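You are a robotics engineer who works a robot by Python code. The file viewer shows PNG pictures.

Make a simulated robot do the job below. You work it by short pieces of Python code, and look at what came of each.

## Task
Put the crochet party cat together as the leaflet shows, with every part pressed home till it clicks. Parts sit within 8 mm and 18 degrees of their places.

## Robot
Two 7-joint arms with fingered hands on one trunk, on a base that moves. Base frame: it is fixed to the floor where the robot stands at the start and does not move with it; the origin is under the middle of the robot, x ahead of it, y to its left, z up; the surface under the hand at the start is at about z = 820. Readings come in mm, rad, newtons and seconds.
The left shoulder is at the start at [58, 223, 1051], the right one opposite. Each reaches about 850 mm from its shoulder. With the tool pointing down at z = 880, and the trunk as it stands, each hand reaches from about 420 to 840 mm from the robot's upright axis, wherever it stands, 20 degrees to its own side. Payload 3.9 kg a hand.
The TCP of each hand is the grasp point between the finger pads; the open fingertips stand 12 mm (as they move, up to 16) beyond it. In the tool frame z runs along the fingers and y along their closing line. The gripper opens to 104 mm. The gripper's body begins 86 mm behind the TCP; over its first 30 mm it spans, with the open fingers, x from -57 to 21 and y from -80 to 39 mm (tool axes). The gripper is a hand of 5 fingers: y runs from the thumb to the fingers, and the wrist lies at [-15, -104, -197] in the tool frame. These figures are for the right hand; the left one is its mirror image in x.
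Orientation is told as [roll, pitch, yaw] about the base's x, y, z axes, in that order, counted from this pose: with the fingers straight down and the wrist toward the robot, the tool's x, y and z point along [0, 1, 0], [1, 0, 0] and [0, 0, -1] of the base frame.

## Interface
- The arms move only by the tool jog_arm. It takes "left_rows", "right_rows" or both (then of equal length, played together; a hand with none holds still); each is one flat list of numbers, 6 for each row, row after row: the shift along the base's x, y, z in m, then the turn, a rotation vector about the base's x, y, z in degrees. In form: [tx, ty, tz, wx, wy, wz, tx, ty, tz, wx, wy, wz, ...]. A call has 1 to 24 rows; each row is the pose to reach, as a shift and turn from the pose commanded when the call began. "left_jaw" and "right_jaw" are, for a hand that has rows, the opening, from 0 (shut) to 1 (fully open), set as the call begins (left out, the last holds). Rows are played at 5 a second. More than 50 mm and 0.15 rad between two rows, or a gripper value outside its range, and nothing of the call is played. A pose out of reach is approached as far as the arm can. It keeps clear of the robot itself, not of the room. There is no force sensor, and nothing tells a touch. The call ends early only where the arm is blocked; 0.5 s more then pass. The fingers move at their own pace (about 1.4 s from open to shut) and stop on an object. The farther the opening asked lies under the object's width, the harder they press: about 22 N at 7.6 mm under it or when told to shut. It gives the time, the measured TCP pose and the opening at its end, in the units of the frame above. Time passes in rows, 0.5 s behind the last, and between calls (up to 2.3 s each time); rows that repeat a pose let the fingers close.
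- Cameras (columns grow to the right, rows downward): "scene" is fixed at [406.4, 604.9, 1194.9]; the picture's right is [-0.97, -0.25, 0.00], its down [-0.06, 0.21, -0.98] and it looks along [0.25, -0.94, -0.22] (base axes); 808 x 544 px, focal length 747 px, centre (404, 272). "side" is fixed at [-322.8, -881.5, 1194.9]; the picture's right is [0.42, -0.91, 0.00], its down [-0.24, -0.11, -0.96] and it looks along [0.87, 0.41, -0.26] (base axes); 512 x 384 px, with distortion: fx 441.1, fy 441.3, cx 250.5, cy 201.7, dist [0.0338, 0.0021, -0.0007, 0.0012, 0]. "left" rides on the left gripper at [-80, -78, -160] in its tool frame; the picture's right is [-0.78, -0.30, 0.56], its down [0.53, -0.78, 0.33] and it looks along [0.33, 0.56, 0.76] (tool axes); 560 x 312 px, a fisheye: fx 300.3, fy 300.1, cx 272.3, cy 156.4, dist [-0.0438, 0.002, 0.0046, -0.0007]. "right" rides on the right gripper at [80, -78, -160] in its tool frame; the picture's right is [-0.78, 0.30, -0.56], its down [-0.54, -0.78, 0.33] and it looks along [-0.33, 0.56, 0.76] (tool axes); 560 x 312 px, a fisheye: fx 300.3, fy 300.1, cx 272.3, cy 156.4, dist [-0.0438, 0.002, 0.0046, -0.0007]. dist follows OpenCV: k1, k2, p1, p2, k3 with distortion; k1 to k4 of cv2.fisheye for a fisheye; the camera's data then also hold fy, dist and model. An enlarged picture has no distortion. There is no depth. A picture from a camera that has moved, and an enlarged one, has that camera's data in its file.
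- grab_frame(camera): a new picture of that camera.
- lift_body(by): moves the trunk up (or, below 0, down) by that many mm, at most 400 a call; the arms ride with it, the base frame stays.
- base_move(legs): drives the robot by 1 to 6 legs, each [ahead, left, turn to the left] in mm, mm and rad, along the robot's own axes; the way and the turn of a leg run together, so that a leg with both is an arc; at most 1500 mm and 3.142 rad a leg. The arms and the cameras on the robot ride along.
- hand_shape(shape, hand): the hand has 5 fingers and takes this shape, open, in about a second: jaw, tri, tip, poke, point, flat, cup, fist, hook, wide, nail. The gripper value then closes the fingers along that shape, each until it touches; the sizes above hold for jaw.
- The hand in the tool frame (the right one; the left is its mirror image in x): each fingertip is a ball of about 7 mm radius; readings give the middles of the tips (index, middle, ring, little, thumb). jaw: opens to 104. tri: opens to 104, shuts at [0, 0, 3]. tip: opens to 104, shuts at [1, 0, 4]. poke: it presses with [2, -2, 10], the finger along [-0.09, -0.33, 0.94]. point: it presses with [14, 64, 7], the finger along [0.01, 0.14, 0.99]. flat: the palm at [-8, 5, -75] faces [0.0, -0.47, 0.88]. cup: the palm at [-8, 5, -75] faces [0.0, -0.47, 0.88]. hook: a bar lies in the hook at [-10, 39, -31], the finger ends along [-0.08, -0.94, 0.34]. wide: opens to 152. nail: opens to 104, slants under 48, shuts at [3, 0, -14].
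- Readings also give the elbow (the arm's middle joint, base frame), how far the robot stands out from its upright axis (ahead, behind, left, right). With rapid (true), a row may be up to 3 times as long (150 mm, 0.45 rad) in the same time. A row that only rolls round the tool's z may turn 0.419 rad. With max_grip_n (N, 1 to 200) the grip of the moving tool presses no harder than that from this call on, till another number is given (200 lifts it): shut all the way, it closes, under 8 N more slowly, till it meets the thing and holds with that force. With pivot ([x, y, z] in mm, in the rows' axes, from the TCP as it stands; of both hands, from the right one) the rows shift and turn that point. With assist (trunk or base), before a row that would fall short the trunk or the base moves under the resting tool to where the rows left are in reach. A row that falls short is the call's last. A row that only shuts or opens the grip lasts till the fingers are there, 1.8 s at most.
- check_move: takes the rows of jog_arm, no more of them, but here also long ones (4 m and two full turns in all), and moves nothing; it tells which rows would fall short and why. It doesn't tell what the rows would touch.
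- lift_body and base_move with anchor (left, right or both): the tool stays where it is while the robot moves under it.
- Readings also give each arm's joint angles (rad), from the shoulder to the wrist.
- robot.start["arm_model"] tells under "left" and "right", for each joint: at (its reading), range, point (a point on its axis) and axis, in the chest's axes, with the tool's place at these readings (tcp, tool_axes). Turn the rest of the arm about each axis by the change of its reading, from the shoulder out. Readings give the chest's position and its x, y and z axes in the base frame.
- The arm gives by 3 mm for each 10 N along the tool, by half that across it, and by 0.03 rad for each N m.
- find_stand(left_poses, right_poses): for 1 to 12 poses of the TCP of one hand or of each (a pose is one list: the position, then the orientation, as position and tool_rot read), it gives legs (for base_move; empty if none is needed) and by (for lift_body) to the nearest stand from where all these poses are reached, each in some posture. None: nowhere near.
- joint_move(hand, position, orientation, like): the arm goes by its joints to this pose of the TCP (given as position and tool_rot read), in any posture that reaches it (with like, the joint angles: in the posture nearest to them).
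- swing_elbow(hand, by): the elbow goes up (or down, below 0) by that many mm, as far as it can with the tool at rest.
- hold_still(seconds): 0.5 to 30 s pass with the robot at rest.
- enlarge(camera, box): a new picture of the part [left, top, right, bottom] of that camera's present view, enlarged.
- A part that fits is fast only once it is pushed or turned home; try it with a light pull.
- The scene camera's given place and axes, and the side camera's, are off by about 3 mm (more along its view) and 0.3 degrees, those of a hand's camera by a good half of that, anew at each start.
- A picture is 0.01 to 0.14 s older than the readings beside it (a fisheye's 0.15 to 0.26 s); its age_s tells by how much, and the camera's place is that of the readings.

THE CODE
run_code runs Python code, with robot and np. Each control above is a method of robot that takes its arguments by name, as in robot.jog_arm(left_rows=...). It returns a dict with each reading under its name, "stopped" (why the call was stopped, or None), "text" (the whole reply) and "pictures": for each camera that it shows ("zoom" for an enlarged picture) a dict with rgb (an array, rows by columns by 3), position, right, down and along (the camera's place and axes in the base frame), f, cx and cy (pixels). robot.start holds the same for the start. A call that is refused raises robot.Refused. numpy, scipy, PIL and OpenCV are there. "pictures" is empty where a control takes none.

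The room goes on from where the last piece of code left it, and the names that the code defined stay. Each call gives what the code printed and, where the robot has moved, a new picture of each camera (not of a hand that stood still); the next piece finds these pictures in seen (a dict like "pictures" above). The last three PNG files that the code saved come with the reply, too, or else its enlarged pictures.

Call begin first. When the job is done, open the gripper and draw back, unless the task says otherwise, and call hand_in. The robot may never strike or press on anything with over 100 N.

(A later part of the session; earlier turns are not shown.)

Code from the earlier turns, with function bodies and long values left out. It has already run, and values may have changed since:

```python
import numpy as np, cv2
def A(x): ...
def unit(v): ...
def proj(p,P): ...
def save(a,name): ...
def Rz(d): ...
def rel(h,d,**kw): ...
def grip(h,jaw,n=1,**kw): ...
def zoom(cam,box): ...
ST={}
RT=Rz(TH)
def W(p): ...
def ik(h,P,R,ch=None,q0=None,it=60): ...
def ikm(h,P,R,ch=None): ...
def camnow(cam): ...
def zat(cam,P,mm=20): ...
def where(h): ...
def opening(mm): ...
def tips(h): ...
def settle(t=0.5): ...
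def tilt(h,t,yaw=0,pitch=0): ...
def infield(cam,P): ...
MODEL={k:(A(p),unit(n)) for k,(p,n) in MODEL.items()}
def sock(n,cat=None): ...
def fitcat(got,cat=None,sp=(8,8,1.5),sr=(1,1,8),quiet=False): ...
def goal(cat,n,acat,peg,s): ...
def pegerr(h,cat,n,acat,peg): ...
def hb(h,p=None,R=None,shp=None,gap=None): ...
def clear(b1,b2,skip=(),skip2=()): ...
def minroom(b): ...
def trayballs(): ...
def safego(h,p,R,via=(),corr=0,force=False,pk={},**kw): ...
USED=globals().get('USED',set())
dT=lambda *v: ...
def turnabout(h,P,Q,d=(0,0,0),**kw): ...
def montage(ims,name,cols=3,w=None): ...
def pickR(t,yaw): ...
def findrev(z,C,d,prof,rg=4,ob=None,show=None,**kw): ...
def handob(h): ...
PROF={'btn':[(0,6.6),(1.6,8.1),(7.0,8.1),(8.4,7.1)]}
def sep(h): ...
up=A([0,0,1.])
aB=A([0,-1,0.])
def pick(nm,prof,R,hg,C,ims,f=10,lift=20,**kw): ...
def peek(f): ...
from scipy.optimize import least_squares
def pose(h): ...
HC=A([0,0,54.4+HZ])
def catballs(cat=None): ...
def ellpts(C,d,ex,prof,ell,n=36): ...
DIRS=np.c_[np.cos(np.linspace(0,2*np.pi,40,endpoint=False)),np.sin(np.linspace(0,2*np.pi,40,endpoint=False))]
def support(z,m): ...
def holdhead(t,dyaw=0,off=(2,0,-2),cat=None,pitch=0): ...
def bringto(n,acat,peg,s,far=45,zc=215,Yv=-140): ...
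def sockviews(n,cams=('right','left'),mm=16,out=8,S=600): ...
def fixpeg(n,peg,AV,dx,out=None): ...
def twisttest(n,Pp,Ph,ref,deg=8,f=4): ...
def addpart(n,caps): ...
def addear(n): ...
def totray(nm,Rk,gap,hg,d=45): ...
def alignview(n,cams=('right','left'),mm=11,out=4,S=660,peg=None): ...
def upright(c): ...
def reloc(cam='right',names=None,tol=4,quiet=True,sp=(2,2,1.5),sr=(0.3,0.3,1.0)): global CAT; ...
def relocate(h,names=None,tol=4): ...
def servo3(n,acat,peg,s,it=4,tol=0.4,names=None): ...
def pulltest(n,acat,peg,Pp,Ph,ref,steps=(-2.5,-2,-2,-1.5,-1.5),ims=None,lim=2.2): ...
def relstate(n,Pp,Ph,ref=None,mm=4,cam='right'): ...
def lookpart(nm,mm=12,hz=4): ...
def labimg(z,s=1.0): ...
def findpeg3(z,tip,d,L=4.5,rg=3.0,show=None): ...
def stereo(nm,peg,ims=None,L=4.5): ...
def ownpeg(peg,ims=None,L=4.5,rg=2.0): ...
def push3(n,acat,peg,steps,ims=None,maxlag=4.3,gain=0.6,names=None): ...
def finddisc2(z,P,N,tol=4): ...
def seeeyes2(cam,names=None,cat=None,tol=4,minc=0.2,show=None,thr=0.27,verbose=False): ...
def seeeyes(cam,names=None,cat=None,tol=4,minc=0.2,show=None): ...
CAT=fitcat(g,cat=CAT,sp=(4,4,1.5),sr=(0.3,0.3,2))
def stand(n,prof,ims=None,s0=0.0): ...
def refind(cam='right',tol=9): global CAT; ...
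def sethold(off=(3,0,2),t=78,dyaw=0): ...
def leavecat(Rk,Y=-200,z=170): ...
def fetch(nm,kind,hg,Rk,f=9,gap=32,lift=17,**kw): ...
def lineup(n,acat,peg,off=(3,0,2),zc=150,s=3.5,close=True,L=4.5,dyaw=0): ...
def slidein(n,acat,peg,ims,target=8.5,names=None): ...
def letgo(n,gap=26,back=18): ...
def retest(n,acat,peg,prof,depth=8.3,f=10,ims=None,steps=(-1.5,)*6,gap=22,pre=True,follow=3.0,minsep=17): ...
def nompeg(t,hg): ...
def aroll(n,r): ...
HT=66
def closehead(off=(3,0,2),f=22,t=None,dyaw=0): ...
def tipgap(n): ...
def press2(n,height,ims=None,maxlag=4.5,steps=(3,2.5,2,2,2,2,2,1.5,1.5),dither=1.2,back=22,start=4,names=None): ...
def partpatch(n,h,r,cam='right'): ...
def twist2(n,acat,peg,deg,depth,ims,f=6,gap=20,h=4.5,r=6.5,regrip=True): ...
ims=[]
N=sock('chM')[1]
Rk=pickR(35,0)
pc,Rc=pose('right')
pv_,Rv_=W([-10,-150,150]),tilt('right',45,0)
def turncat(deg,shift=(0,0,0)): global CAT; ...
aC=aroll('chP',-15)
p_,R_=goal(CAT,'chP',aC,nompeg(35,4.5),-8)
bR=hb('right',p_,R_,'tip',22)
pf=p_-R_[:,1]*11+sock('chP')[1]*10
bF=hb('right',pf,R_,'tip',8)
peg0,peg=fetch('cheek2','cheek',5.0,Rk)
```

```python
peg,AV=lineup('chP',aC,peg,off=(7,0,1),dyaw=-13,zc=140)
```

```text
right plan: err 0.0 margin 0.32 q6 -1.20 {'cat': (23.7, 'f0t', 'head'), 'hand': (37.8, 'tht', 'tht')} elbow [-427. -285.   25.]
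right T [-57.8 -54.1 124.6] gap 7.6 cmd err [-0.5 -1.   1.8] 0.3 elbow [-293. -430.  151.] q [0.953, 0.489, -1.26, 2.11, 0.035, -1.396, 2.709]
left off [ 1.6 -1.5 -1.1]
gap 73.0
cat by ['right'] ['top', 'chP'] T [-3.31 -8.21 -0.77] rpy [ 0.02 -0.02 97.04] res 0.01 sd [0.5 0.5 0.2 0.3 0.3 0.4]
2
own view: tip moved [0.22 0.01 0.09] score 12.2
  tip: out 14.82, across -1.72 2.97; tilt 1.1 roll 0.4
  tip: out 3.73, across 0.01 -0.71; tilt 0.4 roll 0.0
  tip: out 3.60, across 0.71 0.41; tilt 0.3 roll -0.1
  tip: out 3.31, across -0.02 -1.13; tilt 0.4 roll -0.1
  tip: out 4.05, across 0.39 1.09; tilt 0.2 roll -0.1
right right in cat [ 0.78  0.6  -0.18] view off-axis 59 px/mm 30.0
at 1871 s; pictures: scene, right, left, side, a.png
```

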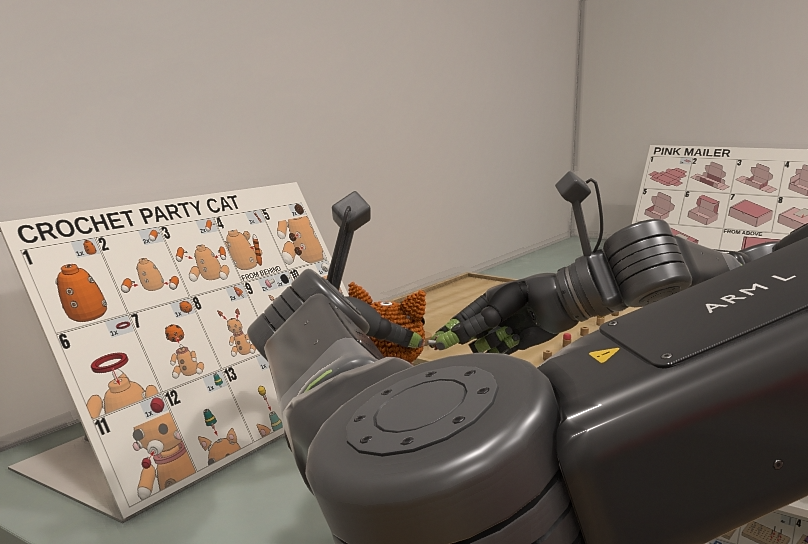

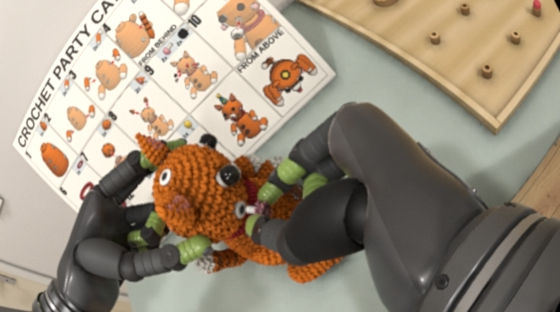

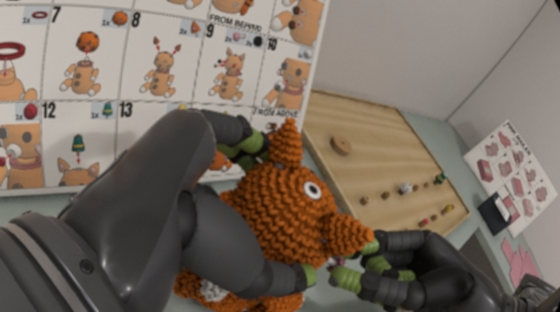

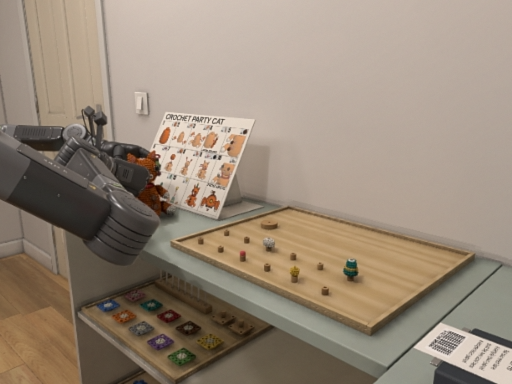

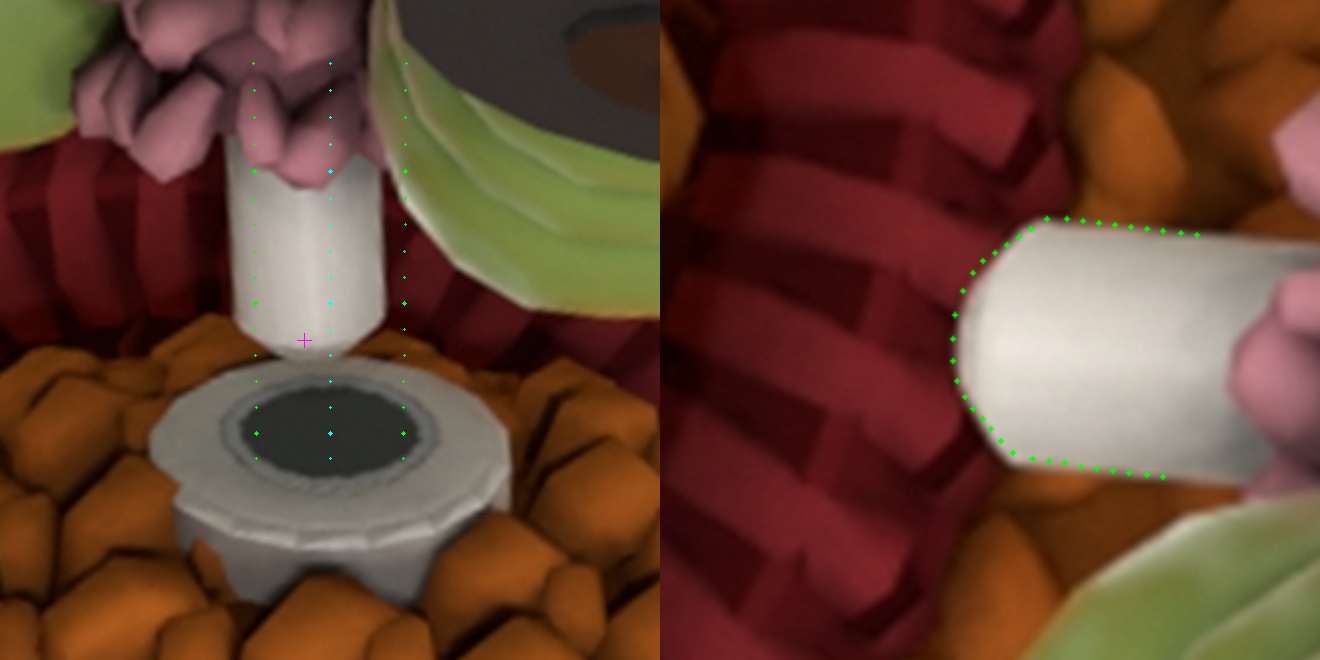

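```python
OUT={}
def addout(n,kind,so):
    MODEL[n+'o']=(MODEL[n][0]+MODEL[n][1]*so,MODEL[n][1]); USED.add(n+'o'); OUT[n+'o']=PROF[kind]
def seeeyes(cam,names=None,cat=None,tol=4,minc=0.2,show=None):
    g=seeeyes2(cam,[n for n in names if n not in OUT] if names else None,cat,tol,minc,show) if (names is None or any(n not in OUT for n in names)) else []
    if cam in('right','side','scene') and (names is None and cam=='right' or names and any(n in OUT for n in names)):
        o=A(camnow(cam)['position']); ob=handob('right')
        for n in OUT:
            if names and n not in names: continue
            P,N=sock(n,cat)
            if unit(o-P)@N<0.15 or not infield(cam,P): continue
            z=zat(cam,P+N*4,14)
            try: uv,gr=findrev(z,P,N,OUT[n],rg=min(tol,3.5),ob=ob,show=show)
            except Exception as e: continue
            if abs(gr+0.2)<0.36: g.append((n,z,uv))
    return g
addout('eyeP','eye',-0.3); addout('eyeM','eye',-0.3)
ims=[]
g=seeeyes('right',show=ims); c=fitcat(g,cat=CAT,sp=(2,2,1.5),sr=(0.3,0.3,1))
servo3('chP',aC,peg,2.8,it=2,tol=0.6)
ok=slidein('chP',aC,peg,ims)
if ok:
    letgo('chP',gap=22); so=stand('chP',PROF['cheek'],ims,s0=0)
    press2('chP',10.5+max(so+1,0),None)
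    so=stand('chP',PROF['cheek'],ims)
montage([cv2.resize(i,(380,380)) for i in ims],'a.png',5)
```

```text
cat by ['right'] ['top', 'chP', 'eyePo'] T [-3.66 -9.52 -0.91] rpy [ 0.36  0.18 97.11] res 0.16 sd [0.6 0.5 0.2 0.3 0.3 0.3]
  tip: out 4.18, across 0.37 1.04; tilt 0.6 roll -0.1
  tip: out 2.22, across 0.45 -0.73; tilt 0.8 roll -0.1
  tip: out 2.27, across 0.69 -0.61; tilt 0.8 roll -0.1
step 2.5 lag 0.6 sep 24.6 eyes 2 cat [-3.7 -7.9 -0.9] 96.7  tip: out 0.37, across -0.33 -0.29; tilt 0.8 roll -0.2
step 2.5 lag 0.7 sep 24.6 eyes 2 cat [-3.7 -7.3 -0.6] 97.1  tip: out -1.50, across -0.38 0.48; tilt 0.9 roll -0.2
step 2.5 lag 1.5 sep 24.6 eyes 2 cat [-4.  -7.5 -0.3] 96.8  tip: out -3.48, across 0.23 -0.68; tilt 0.9 roll -0.2
step 2.5 lag 0.9 sep 24.6 eyes 2 cat [-3.5 -7.7 -1.1] 97.1  tip: out -6.58, across 0.07 -0.33; tilt 0.8 roll -0.1
step 1.8 lag 1.8 sep 23.3 eyes 2 cat [-2.5 -7.9 -1.2] 97.4  tip: out -6.87, across 0.15 -0.35; tilt 0.8 roll -0.1
   stand-off -0.58 side -0.70
start gap 4.8 lat 1.0
cmd 3.0 gap 2.2 lat 0.2 squeeze 0.4 lag 0.1 left 0.0 head 0.2 eyes 2
cmd 5.5 gap -0.9 lat 1.1 squeeze -0.2 lag -0.5 left 0.0 head 0.2 eyes 2
cmd 7.5 gap -0.6 lat 0.8 squeeze 2.1 lag 1.2 left 1.0 head 0.8 eyes 2
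cmd 9.5 gap -0.5 lat 1.0 squeeze 4.2 lag 1.4 left 2.1 head 2.7 eyes 2
cmd 11.5 gap -0.6 lat 1.1 squeeze 6.1 lag 1.0 left 4.1 head 5.1 eyes 2
cmd 13.5 gap -1.5 lat 2.3 squeeze 7.2 lag 1.7 left 4.7 head 5.4 eyes 2
cmd 15.5 gap -2.0 lat 3.1 squeeze 8.7 lag 3.7 left 4.7 head 4.9 eyes 2
cmd 17.0 gap -1.9 lat 2.6 squeeze 10.3 lag 3.8 left 6.2 head 6.4 eyes 2
cmd 18.5 gap -4.0 lat 4.0 squeeze 9.7 lag 3.6 left 5.8 head 6.0 eyes 2
   stand-off 2.19 side 0.62
at 1904 s; pictures: scene, right, side, a.png
```

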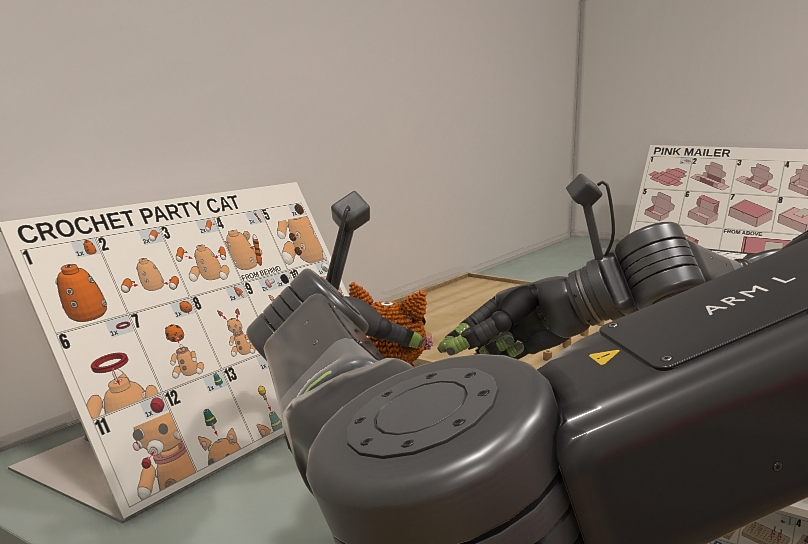

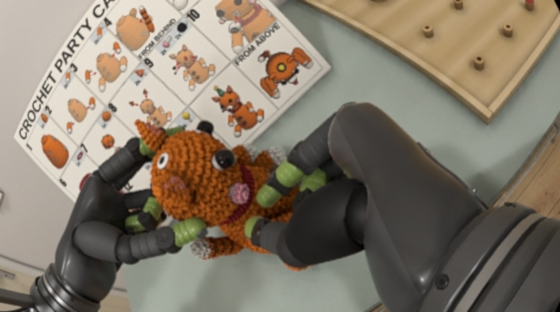

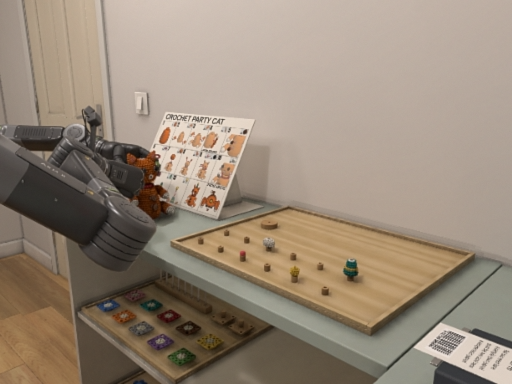

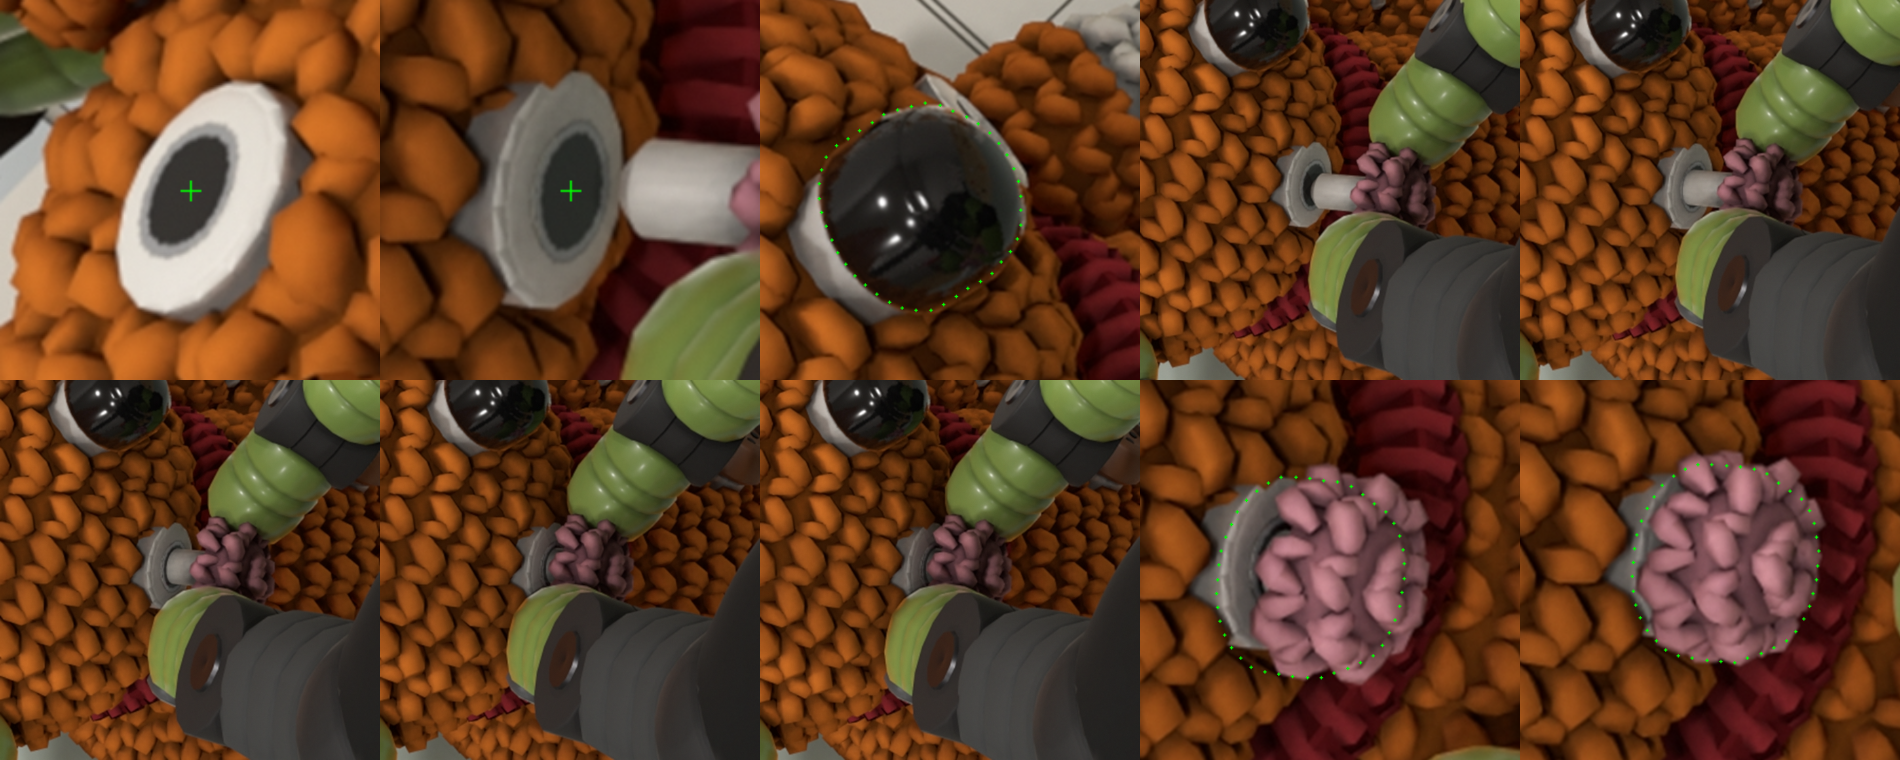

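```python
for k in range(3): reloc('right',quiet=k<2,tol=5,sp=(3,3,2),sr=(2,2,4))
ims=[]
so=stand('chP',PROF['cheek'],ims)
print(((tips('left')-CAT[0]-CAT[1]@HC)@CAT[1]).round(),ST['left_finger_gap'])
montage(ims+[zat('right',sock('chP')[0],50)['rgb'],zat('scene',sock('chP')[0],25)['rgb']],'a.png',3)
```

```text
cat by ['right'] ['top'] T [-2.16 -5.89 -1.9 ] rpy [-0.08 -0.57 97.22] res 0.00 sd [2.6 2.4 1.6 1.3 1.5 4. ]
   stand-off -0.28 side -0.66
[[-10. -42.  11.]
 [ -5. -45.  -4.]
 [ 75. -16.   9.]
 [ 85. -15.  -0.]
 [ 16.  42.   5.]] 69.4
at 1904 s; pictures: a.png
```

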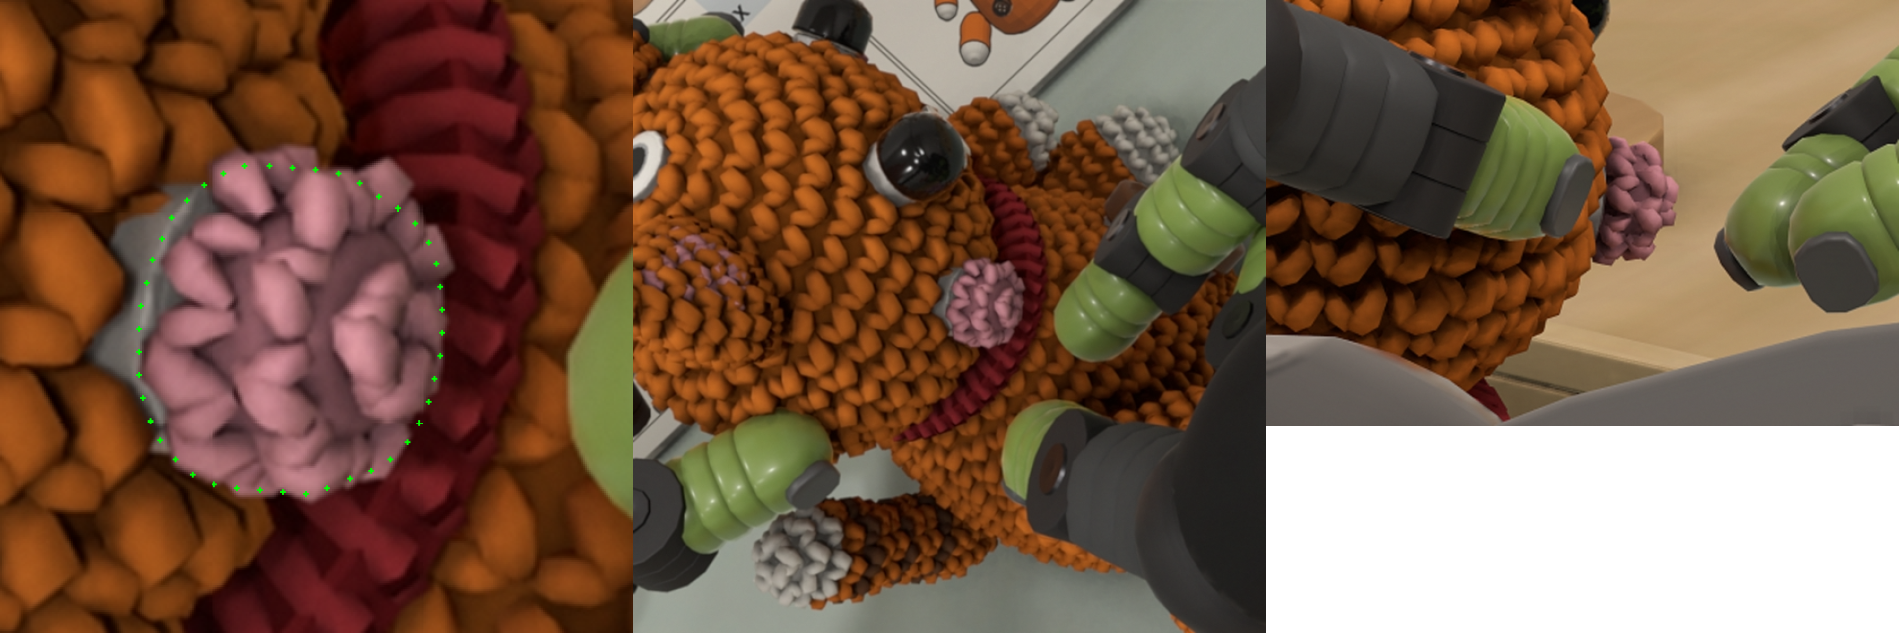

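```python
P,N=sock('eyePo'); z=zat('right',P+N*4,14); print(findrev(z,P,N,PROF['eye'],rg=3.5,ob=handob('right')),proj(z,P))
def seeeyes(cam,names=None,cat=None,tol=4,minc=0.2,show=None):
    g=seeeyes2(cam,[n for n in names if n not in OUT] if names else None,cat,tol,minc,show) if (names is None or any(n not in OUT for n in names)) else []
    if (names is None and cam=='right') or (names and any(n in OUT for n in names)):
        o=A(camnow(cam)['position']); ob=handob('right')
        for n in OUT:
            if names and n not in names: continue
            P,N=sock(n,cat)
            if unit(o-P)@N<0.15 or not infield(cam,P): continue
            z=zat(cam,P+N*4,14)
            try: uv,gr=findrev(z,P,N,OUT[n],rg=min(tol,3.5),ob=ob,show=show)
            except Exception as e: continue
            if abs(gr+0.15)<0.44: g.append((n,z,uv))
    return g
reloc('right',quiet=False)
ims=[]
grip('right',opening(20),n=2,max_grip_n=6); servo3('chP',aC,peg,6,it=2,tol=0.7)
twist2('chP',aC,peg,-13,6.3,ims)
N=sock('chP')[1]; o0=stand('chP',PROF['cheek'])
grip('right',0,n=1,max_grip_n=10)
for k in range(3):
    rel('right',N*1.5,step=1.5); settle(); stand('chP',PROF['cheek']); pegerr('right',CAT,'chP',aC,peg); print(sep('right'))
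ims.append(cv2.resize(zat('right',sock('chP')[0]+N*4,12)['rgb'],(402,402)))
montage(ims,'a.png',4)
```

```text
(array([254.13, 298.83]), np.float64(0.03806483440721291)) [253.75 298.55]
cat by ['right'] ['top', 'eyePo'] T [-2.15 -5.93 -1.9 ] rpy [-0.08 -0.56 97.39] res 0.00 sd [0.7 0.5 0.3 0.3 0.3 0.3]
  tip: out 12.21, across -10.67 -1.44; tilt 0.4 roll 0.1
  tip: out 6.18, across 0.69 -0.59; tilt 0.4 roll 0.2
  tip: out 6.92, across 0.31 0.47; tilt 0.4 roll 0.3
  tip: out 6.95, across 0.24 0.49; tilt 0.4 roll 0.3
  tip: out -2.99, across 0.36 0.31; tilt 0.3 roll 0.3
step 2.5 lag 0.1 sep 33.6 eyes 2 cat [-2.2 -4.7 -0.5] 96.9  tip: out -5.02, across 0.53 -0.21; tilt 0.3 roll 0.3
step 1.5 lag 0.9 sep 33.6 eyes 2 cat [-2.7 -5.5  0.1] 97.0  tip: out -6.62, across -0.54 0.22; tilt 0.3 roll 0.3
sep 25.1
hand turned -13, part turned -2.5 against the head (match 0.87, axial 0.00)
   stand-off 0.35 side 0.72
   stand-off 0.13 side 0.80
  tip: out -5.79, across 0.46 0.38; tilt 0.2 roll -12.7
23.9
   stand-off 0.60 side 1.02
  tip: out -5.00, across 0.46 0.08; tilt 0.3 roll -12.7
24.6
   stand-off 0.13 side 0.74
  tip: out -3.20, across 0.44 0.00; tilt 0.1 roll -12.7
23.6
at 1924 s; pictures: scene, right, side, a.png
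```

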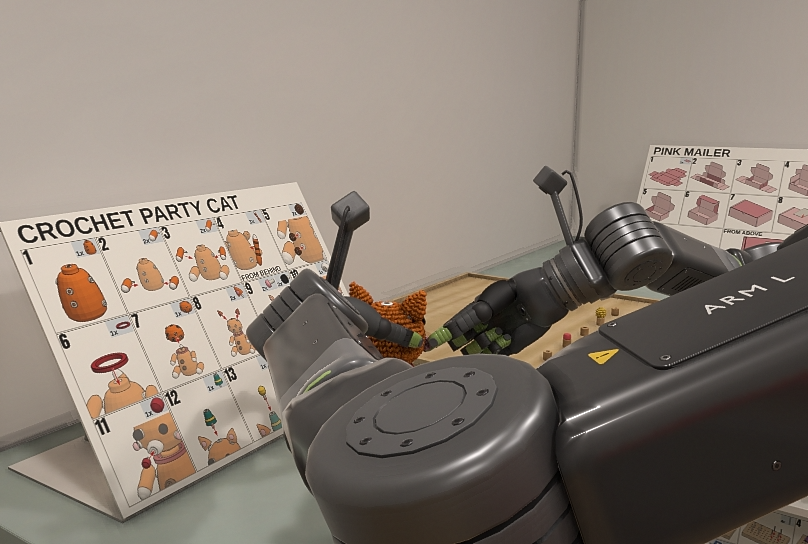

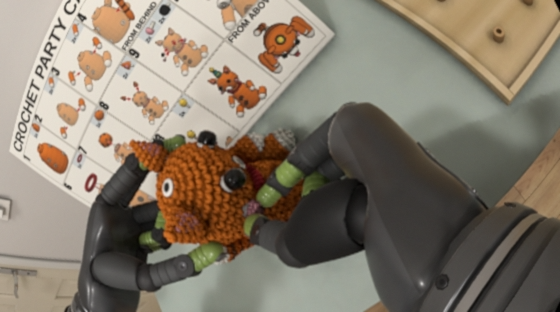

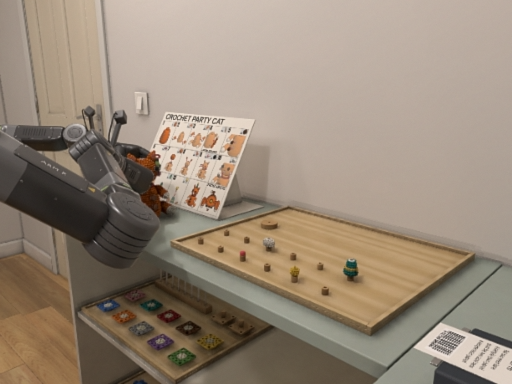

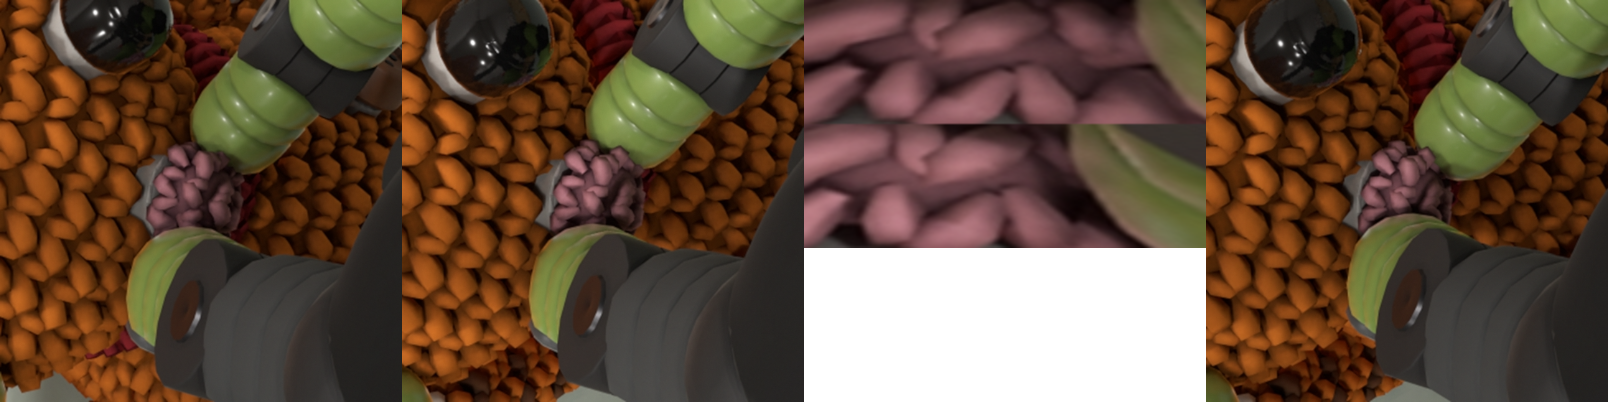

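```python
grip('right',opening(22),n=3); rel('right',N*22,step=6); settle()
addpart('chP',[(4,5,7,np.zeros(3),np.zeros(3))])
grip('left',0,n=1,max_grip_n=6); grip('left',opening(98),n=3); settle()
Rk=pickR(20,0)
pc,Rc=pose('right')
safego('right',W([-20,-140,150]),tilt('right',45,0),via=[(pc+dT(-20,-30,10),Rc)],step=25,astep=7)
refind(); im0=zat('right',sock('muz')[0],60)['rgb']
C=totray('muzzle',pickR(0,0),40,8,d=40)
save(im0,'b.png')
montage(lookpart('muzzle',16,8)+lookpart('nose',12,4),'a.png',3)
```

```text
right plan: err 0.0 margin 0.31 q6 -1.00 {'cat': (34.1, 'f0t', 'chP')} elbow [-324. -492.  172.]
top 0.82; muz 0.55; cat by ['right'] ['top', 'muz'] T [-3.13 -8.1  -1.05] rpy [ 0.   -0.02 96.19] res 0.01 sd [0.4 0.3 0.3 0.1 0.1 0.3]
right plan: err 0.0 margin 0.67 q6 -0.80 {'tray': (24.6, 'f0t', 'muzzle')} elbow [-340. -546.  242.]
at 1940 s; pictures: scene, right, left, side, b.png, a.png
```

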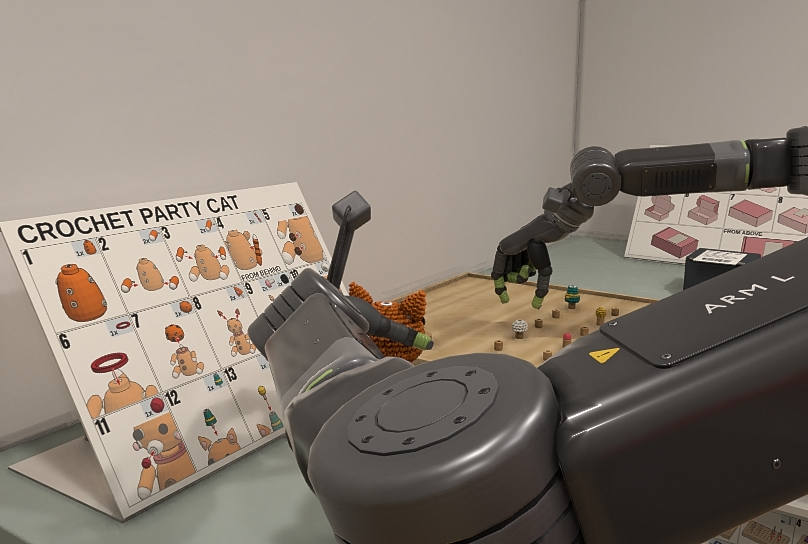

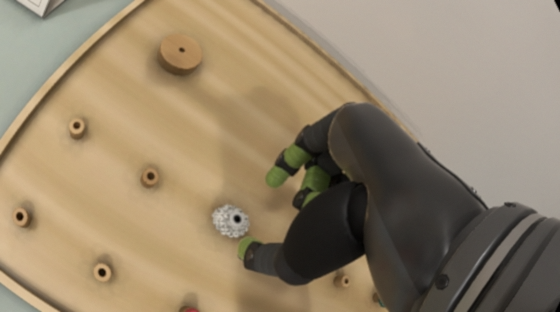

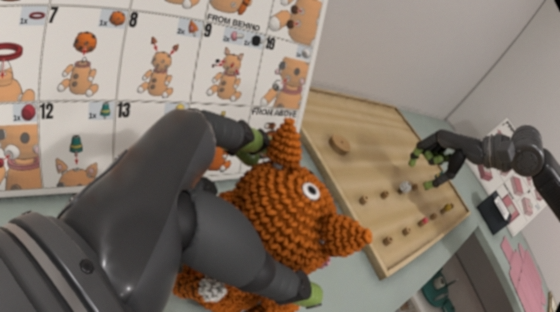

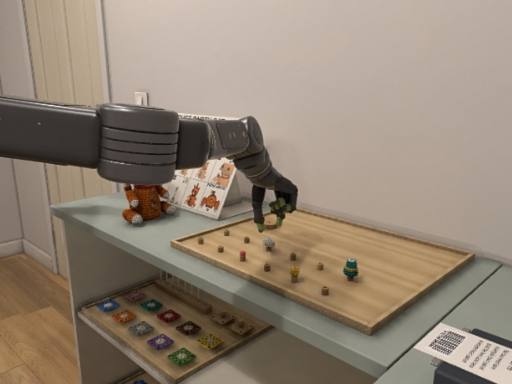

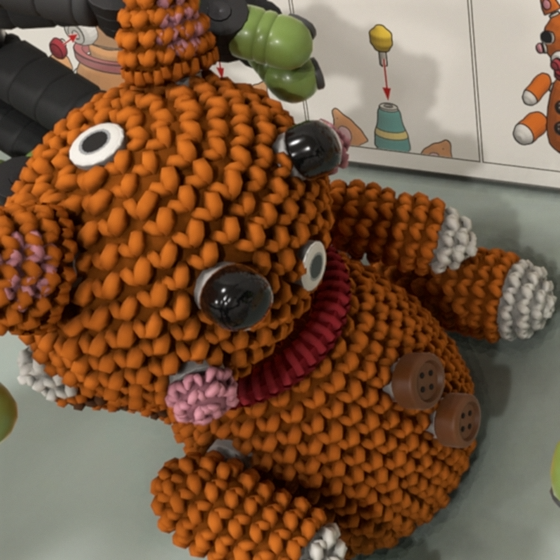

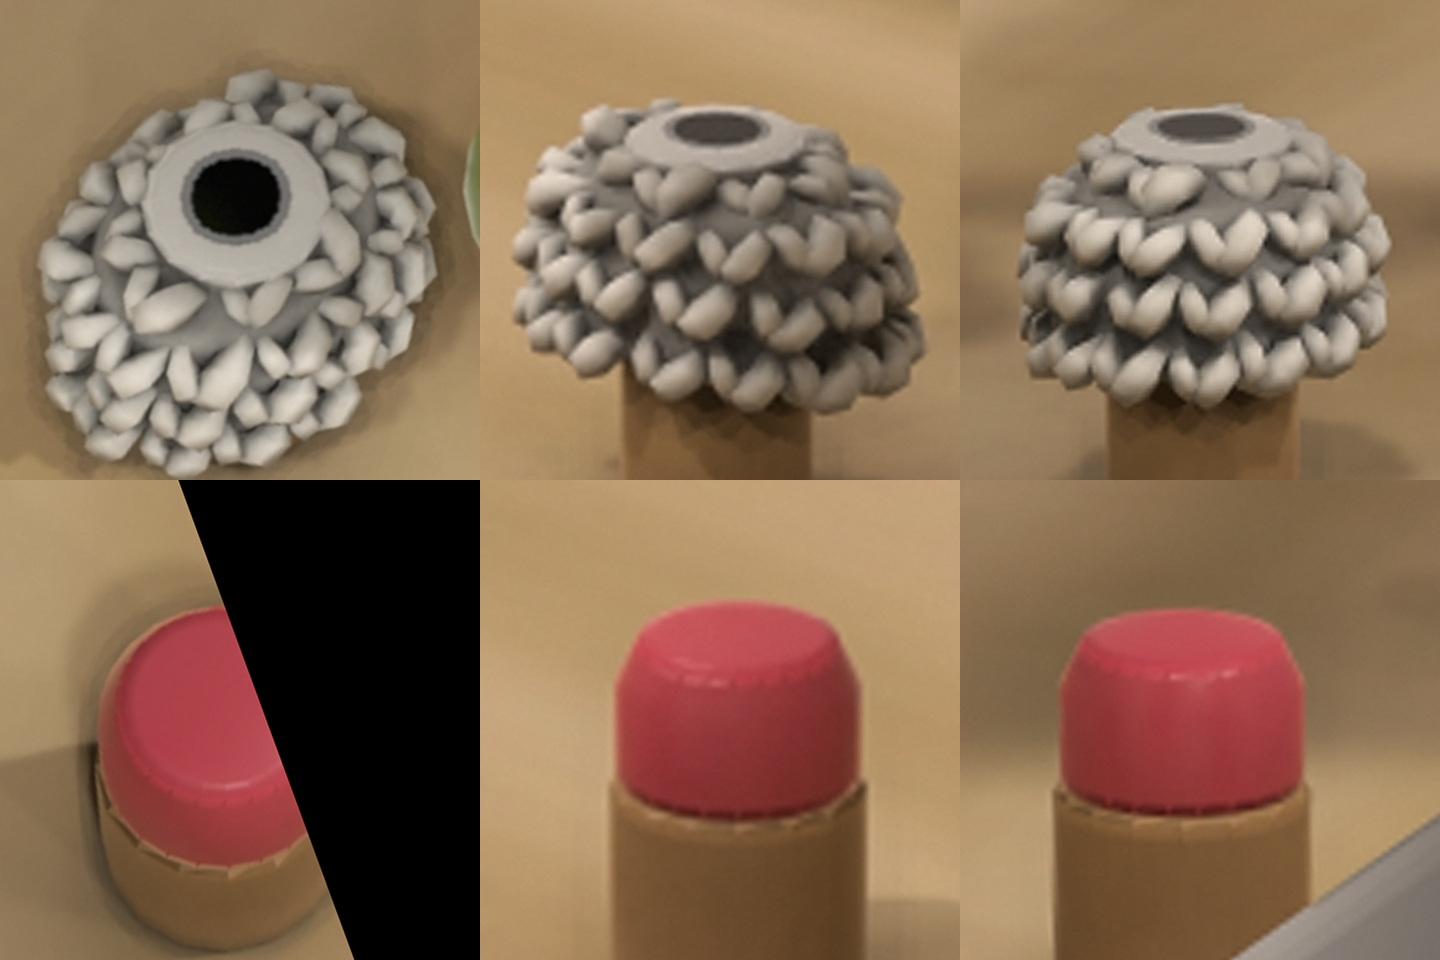

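```python
def whitemask(z,P):
    a=z['rgb'].astype(float); sat=(a.max(2)-a.min(2))/(a.max(2)+5)
    m=(sat<0.27).astype(np.uint8); m=cv2.morphologyEx(m,cv2.MORPH_OPEN,np.ones((3,3),np.uint8)); m=cv2.morphologyEx(m,cv2.MORPH_CLOSE,np.ones((7,7),np.uint8))
    n,lab=cv2.connectedComponents(m); u,v=proj(z,P).round().astype(int)
    l=np.bincount(lab[max(0,v-25):v+25,max(0,u-25):u+25].ravel(),minlength=n); l[0]=0
    return (lab==l.argmax()).astype(np.uint8)
CM=W([49,-429,21.0])
vs=[zat(c,CM+[0,0,8],22) for c in ['right','side','scene']]
S=[support(z,whitemask(z,CM+[0,0,8])) for z in vs]; sc=[z['f']/np.linalg.norm(A(z['position'])-CM) for z in vs]
hs=[0,2,5.5,9.5,13,16]
def f_(x):
    P=ellpts(CM,up,RT@Rz(x[0])@[0,1,0],list(zip(hs,x[8:14])),x[1]); out=[]
    for i,z in enumerate(vs): out.append((((proj(z,P)+x[2+2*i:4+2*i]*sc[i])@DIRS.T).max(0)-S[i])/sc[i])
    return np.concatenate(out+[(x[8:14]-A([14.5,15.5,15.5,14,11,7]))*0.05])
s_=least_squares(f_,[0,0.73]+[0]*6+[14.5,15.5,15.5,14,11,7],loss='soft_l1',f_scale=0.4); print(s_.x.round(2),np.std(s_.fun))
PROF['muz']=list(zip(hs,s_.x[8:14])); MK=dict(ex=RT@Rz(s_.x[0])@[0,1,0],ell=s_.x[1]); MYAW=s_.x[0]
for yaw in (-90,90):
    for t in (0,20):
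        R_=pickR(t,yaw); P_=CM+[0,0,6]-R_@[0,0,3.5]; o=ikm('right',P_,R_); b=hb('right',P_,R_,'tip',46)
        print(yaw,t,'err %.1f marg %.2f'%(o['err'],o['marg']),o['q'].round(2),clear(b,trayballs(),skip2=('muzzle',)),minroom(b))
for t in (0,10,20,30):
    p_,R_=goal(CAT,'muz',aB,nompeg(t,6),-8.5); o=ikm('right',p_,R_)
    print(t,'marg %.2f'%o['marg'],[clear(hb('right',p_,R_,'tip',g),catballs(),skip2=('head',)) for g in (28,38)],clear(hb('right',p_,R_,'tip',28),catballs()))
im=zoom('left',[240,95,310,150])['rgb']
save(im,'a.png'); save(zoom('left',[255,25,320,110])['rgb'],'b.png')
```

```text
[ 1.26  0.8  -0.97  0.04 -0.29 -0.61  0.23 -0.38 12.25 15.04 15.02 14.18 11.62  4.64] 0.23455462105022865
-90 0 err 0.0 marg 0.18 [ 1.27  0.51 -1.17  0.99  0.59 -1.82  1.92] (46.1, 'f3', 'nose') 11.4
-90 20 err 15.8 marg 0.06 [ 1.43  0.1  -0.99  0.09  0.33 -1.73  1.44] (65.7, 'f3', 'nose') 11.4
90 0 err 22.8 marg 0.00 [ 1.44  0.4  -0.62  0.03  1.27 -1.67 -1.96] (72.1, 'f0t', 'nose') 11.4
90 20 err 0.0 marg 0.82 [ 1.27  0.84 -1.25  0.89 -1.09  1.19  1.31] (66.3, 'f0', 'nose') 11.4
0 marg 0.97 [(7.3, 'f0t', 'eyeM'), (7.5, 'f0t', 'chM')] (4.5, 'f0t', 'head')
10 marg 0.94 [(7.3, 'f0t', 'eyeM'), (7.5, 'f0t', 'chM')] (4.5, 'f0t', 'head')
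20 marg 0.83 [(7.3, 'f0t', 'eyeM'), (7.5, 'f0t', 'chM')] (4.5, 'f0t', 'head')
30 marg 0.85 [(7.3, 'tht', 'eyeP'), (7.5, 'f0t', 'chM')] (4.5, 'f0t', 'head')
at 1940 s; pictures: a.png, b.png
```

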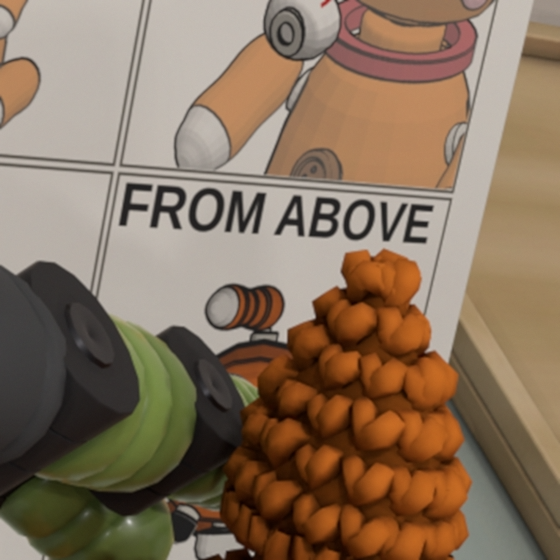

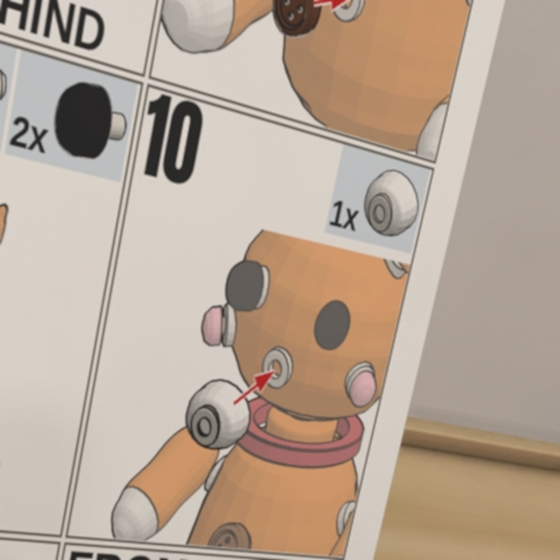

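```python
import inspect
print(PROF.keys()); print(PROF['muz']); print(MK, CM, MYAW)
print(where('right')); print(where('left'))
```

```text
dict_keys(['btn', 'ear', 'eye', 'cheek', 'holder', 'muz'])
[(0, np.float64(12.246087613380906)), (2, np.float64(15.03605984568402)), (5.5, np.float64(15.022090693400868)), (9.5, np.float64(14.183835541036549)), (13, np.float64(11.616996609277736)), (16, np.float64(4.640862905185276))]
{'ex': array([0.33, 0.94, 0.  ]), 'ell': np.float64(0.7952189871929922)} [ 522.39 -532.17  841.  ] 1.2636215054800204
right T [  50.4 -431.2   70.1] gap 39.9 cmd err [ 1.4 -2.2  1.1] 0.3 elbow [-337. -556.  299.] q [1.436, 0.998, -1.484, 1.429, 1.15, -0.911, 0.572]
None
left T [ -1.3   0.3 138.1] gap 96.6 cmd err [ 0.6 -0.4  1.3] 0.4 elbow [-329.  378.  225.] q [1.122, 0.817, -1.225, 1.583, 1.995, -0.426, 0.485]
None
at 1940 s; pictures: none, as the robot has not moved
```

```python
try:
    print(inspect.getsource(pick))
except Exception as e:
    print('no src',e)
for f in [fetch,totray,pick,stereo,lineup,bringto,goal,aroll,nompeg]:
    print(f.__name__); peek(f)
z=robot.grab_frame(camera='scene')['pictures']['scene']
from PIL import Image
Image.fromarray(z['rgb']).save('a.png')
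z2=robot.grab_frame(camera='side')['pictures']['side']
Image.fromarray(z2['rgb']).save('b.png')
z3=robot.grab_frame(camera='right')['pictures']['right']
Image.fromarray(z3['rgb']).save('c.png')
```

```text
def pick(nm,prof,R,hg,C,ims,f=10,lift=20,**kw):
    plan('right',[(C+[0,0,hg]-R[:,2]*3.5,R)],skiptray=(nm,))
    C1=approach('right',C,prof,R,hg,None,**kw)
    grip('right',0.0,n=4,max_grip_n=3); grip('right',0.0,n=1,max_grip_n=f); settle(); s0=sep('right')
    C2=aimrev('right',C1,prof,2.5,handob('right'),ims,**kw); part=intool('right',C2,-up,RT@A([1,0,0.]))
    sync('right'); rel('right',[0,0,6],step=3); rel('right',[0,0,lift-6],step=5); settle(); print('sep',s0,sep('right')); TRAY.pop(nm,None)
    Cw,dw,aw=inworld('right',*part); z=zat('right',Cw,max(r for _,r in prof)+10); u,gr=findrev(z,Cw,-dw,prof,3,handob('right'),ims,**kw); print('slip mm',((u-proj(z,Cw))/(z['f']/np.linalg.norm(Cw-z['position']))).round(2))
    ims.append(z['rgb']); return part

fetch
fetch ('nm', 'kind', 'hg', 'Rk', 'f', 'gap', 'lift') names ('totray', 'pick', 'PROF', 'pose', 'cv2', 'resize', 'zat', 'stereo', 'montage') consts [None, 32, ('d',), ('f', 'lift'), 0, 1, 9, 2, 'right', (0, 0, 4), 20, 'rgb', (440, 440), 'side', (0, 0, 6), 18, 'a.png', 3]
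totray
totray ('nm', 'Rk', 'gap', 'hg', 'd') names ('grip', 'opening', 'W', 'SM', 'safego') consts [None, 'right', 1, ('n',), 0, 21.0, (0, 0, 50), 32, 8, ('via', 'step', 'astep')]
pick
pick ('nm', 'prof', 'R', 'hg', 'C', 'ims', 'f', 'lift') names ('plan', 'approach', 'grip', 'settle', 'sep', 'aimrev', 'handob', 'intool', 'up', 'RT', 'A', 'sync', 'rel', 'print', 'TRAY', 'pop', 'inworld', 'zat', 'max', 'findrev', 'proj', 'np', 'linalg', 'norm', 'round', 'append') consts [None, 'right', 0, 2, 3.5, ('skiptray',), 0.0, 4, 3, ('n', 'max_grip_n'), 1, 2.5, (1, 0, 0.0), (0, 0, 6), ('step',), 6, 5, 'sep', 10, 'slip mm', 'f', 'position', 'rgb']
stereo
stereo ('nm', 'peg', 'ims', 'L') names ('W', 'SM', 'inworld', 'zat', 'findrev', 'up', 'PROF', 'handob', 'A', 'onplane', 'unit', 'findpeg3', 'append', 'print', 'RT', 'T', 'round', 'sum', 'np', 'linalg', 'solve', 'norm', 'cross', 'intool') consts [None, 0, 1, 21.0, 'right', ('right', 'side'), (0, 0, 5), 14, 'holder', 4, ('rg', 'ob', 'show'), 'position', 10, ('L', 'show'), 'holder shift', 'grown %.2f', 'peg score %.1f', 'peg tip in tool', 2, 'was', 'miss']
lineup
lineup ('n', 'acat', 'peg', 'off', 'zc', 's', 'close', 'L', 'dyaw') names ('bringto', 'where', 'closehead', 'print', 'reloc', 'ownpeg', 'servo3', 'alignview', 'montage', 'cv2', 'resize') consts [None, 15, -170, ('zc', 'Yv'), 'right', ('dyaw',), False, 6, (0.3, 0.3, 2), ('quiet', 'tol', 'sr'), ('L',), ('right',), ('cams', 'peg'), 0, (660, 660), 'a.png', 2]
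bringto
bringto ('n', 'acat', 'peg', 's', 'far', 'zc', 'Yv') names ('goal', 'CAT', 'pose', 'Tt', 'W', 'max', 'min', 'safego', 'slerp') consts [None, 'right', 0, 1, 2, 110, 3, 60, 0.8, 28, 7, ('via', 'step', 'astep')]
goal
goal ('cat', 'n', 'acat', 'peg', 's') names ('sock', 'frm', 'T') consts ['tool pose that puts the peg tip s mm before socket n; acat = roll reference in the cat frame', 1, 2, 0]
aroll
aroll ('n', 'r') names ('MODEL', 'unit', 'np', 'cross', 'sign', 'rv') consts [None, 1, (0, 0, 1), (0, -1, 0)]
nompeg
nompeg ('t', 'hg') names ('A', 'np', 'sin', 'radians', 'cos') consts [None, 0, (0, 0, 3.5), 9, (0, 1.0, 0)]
at 1940 s; pictures: a.png, b.png, c.png
```

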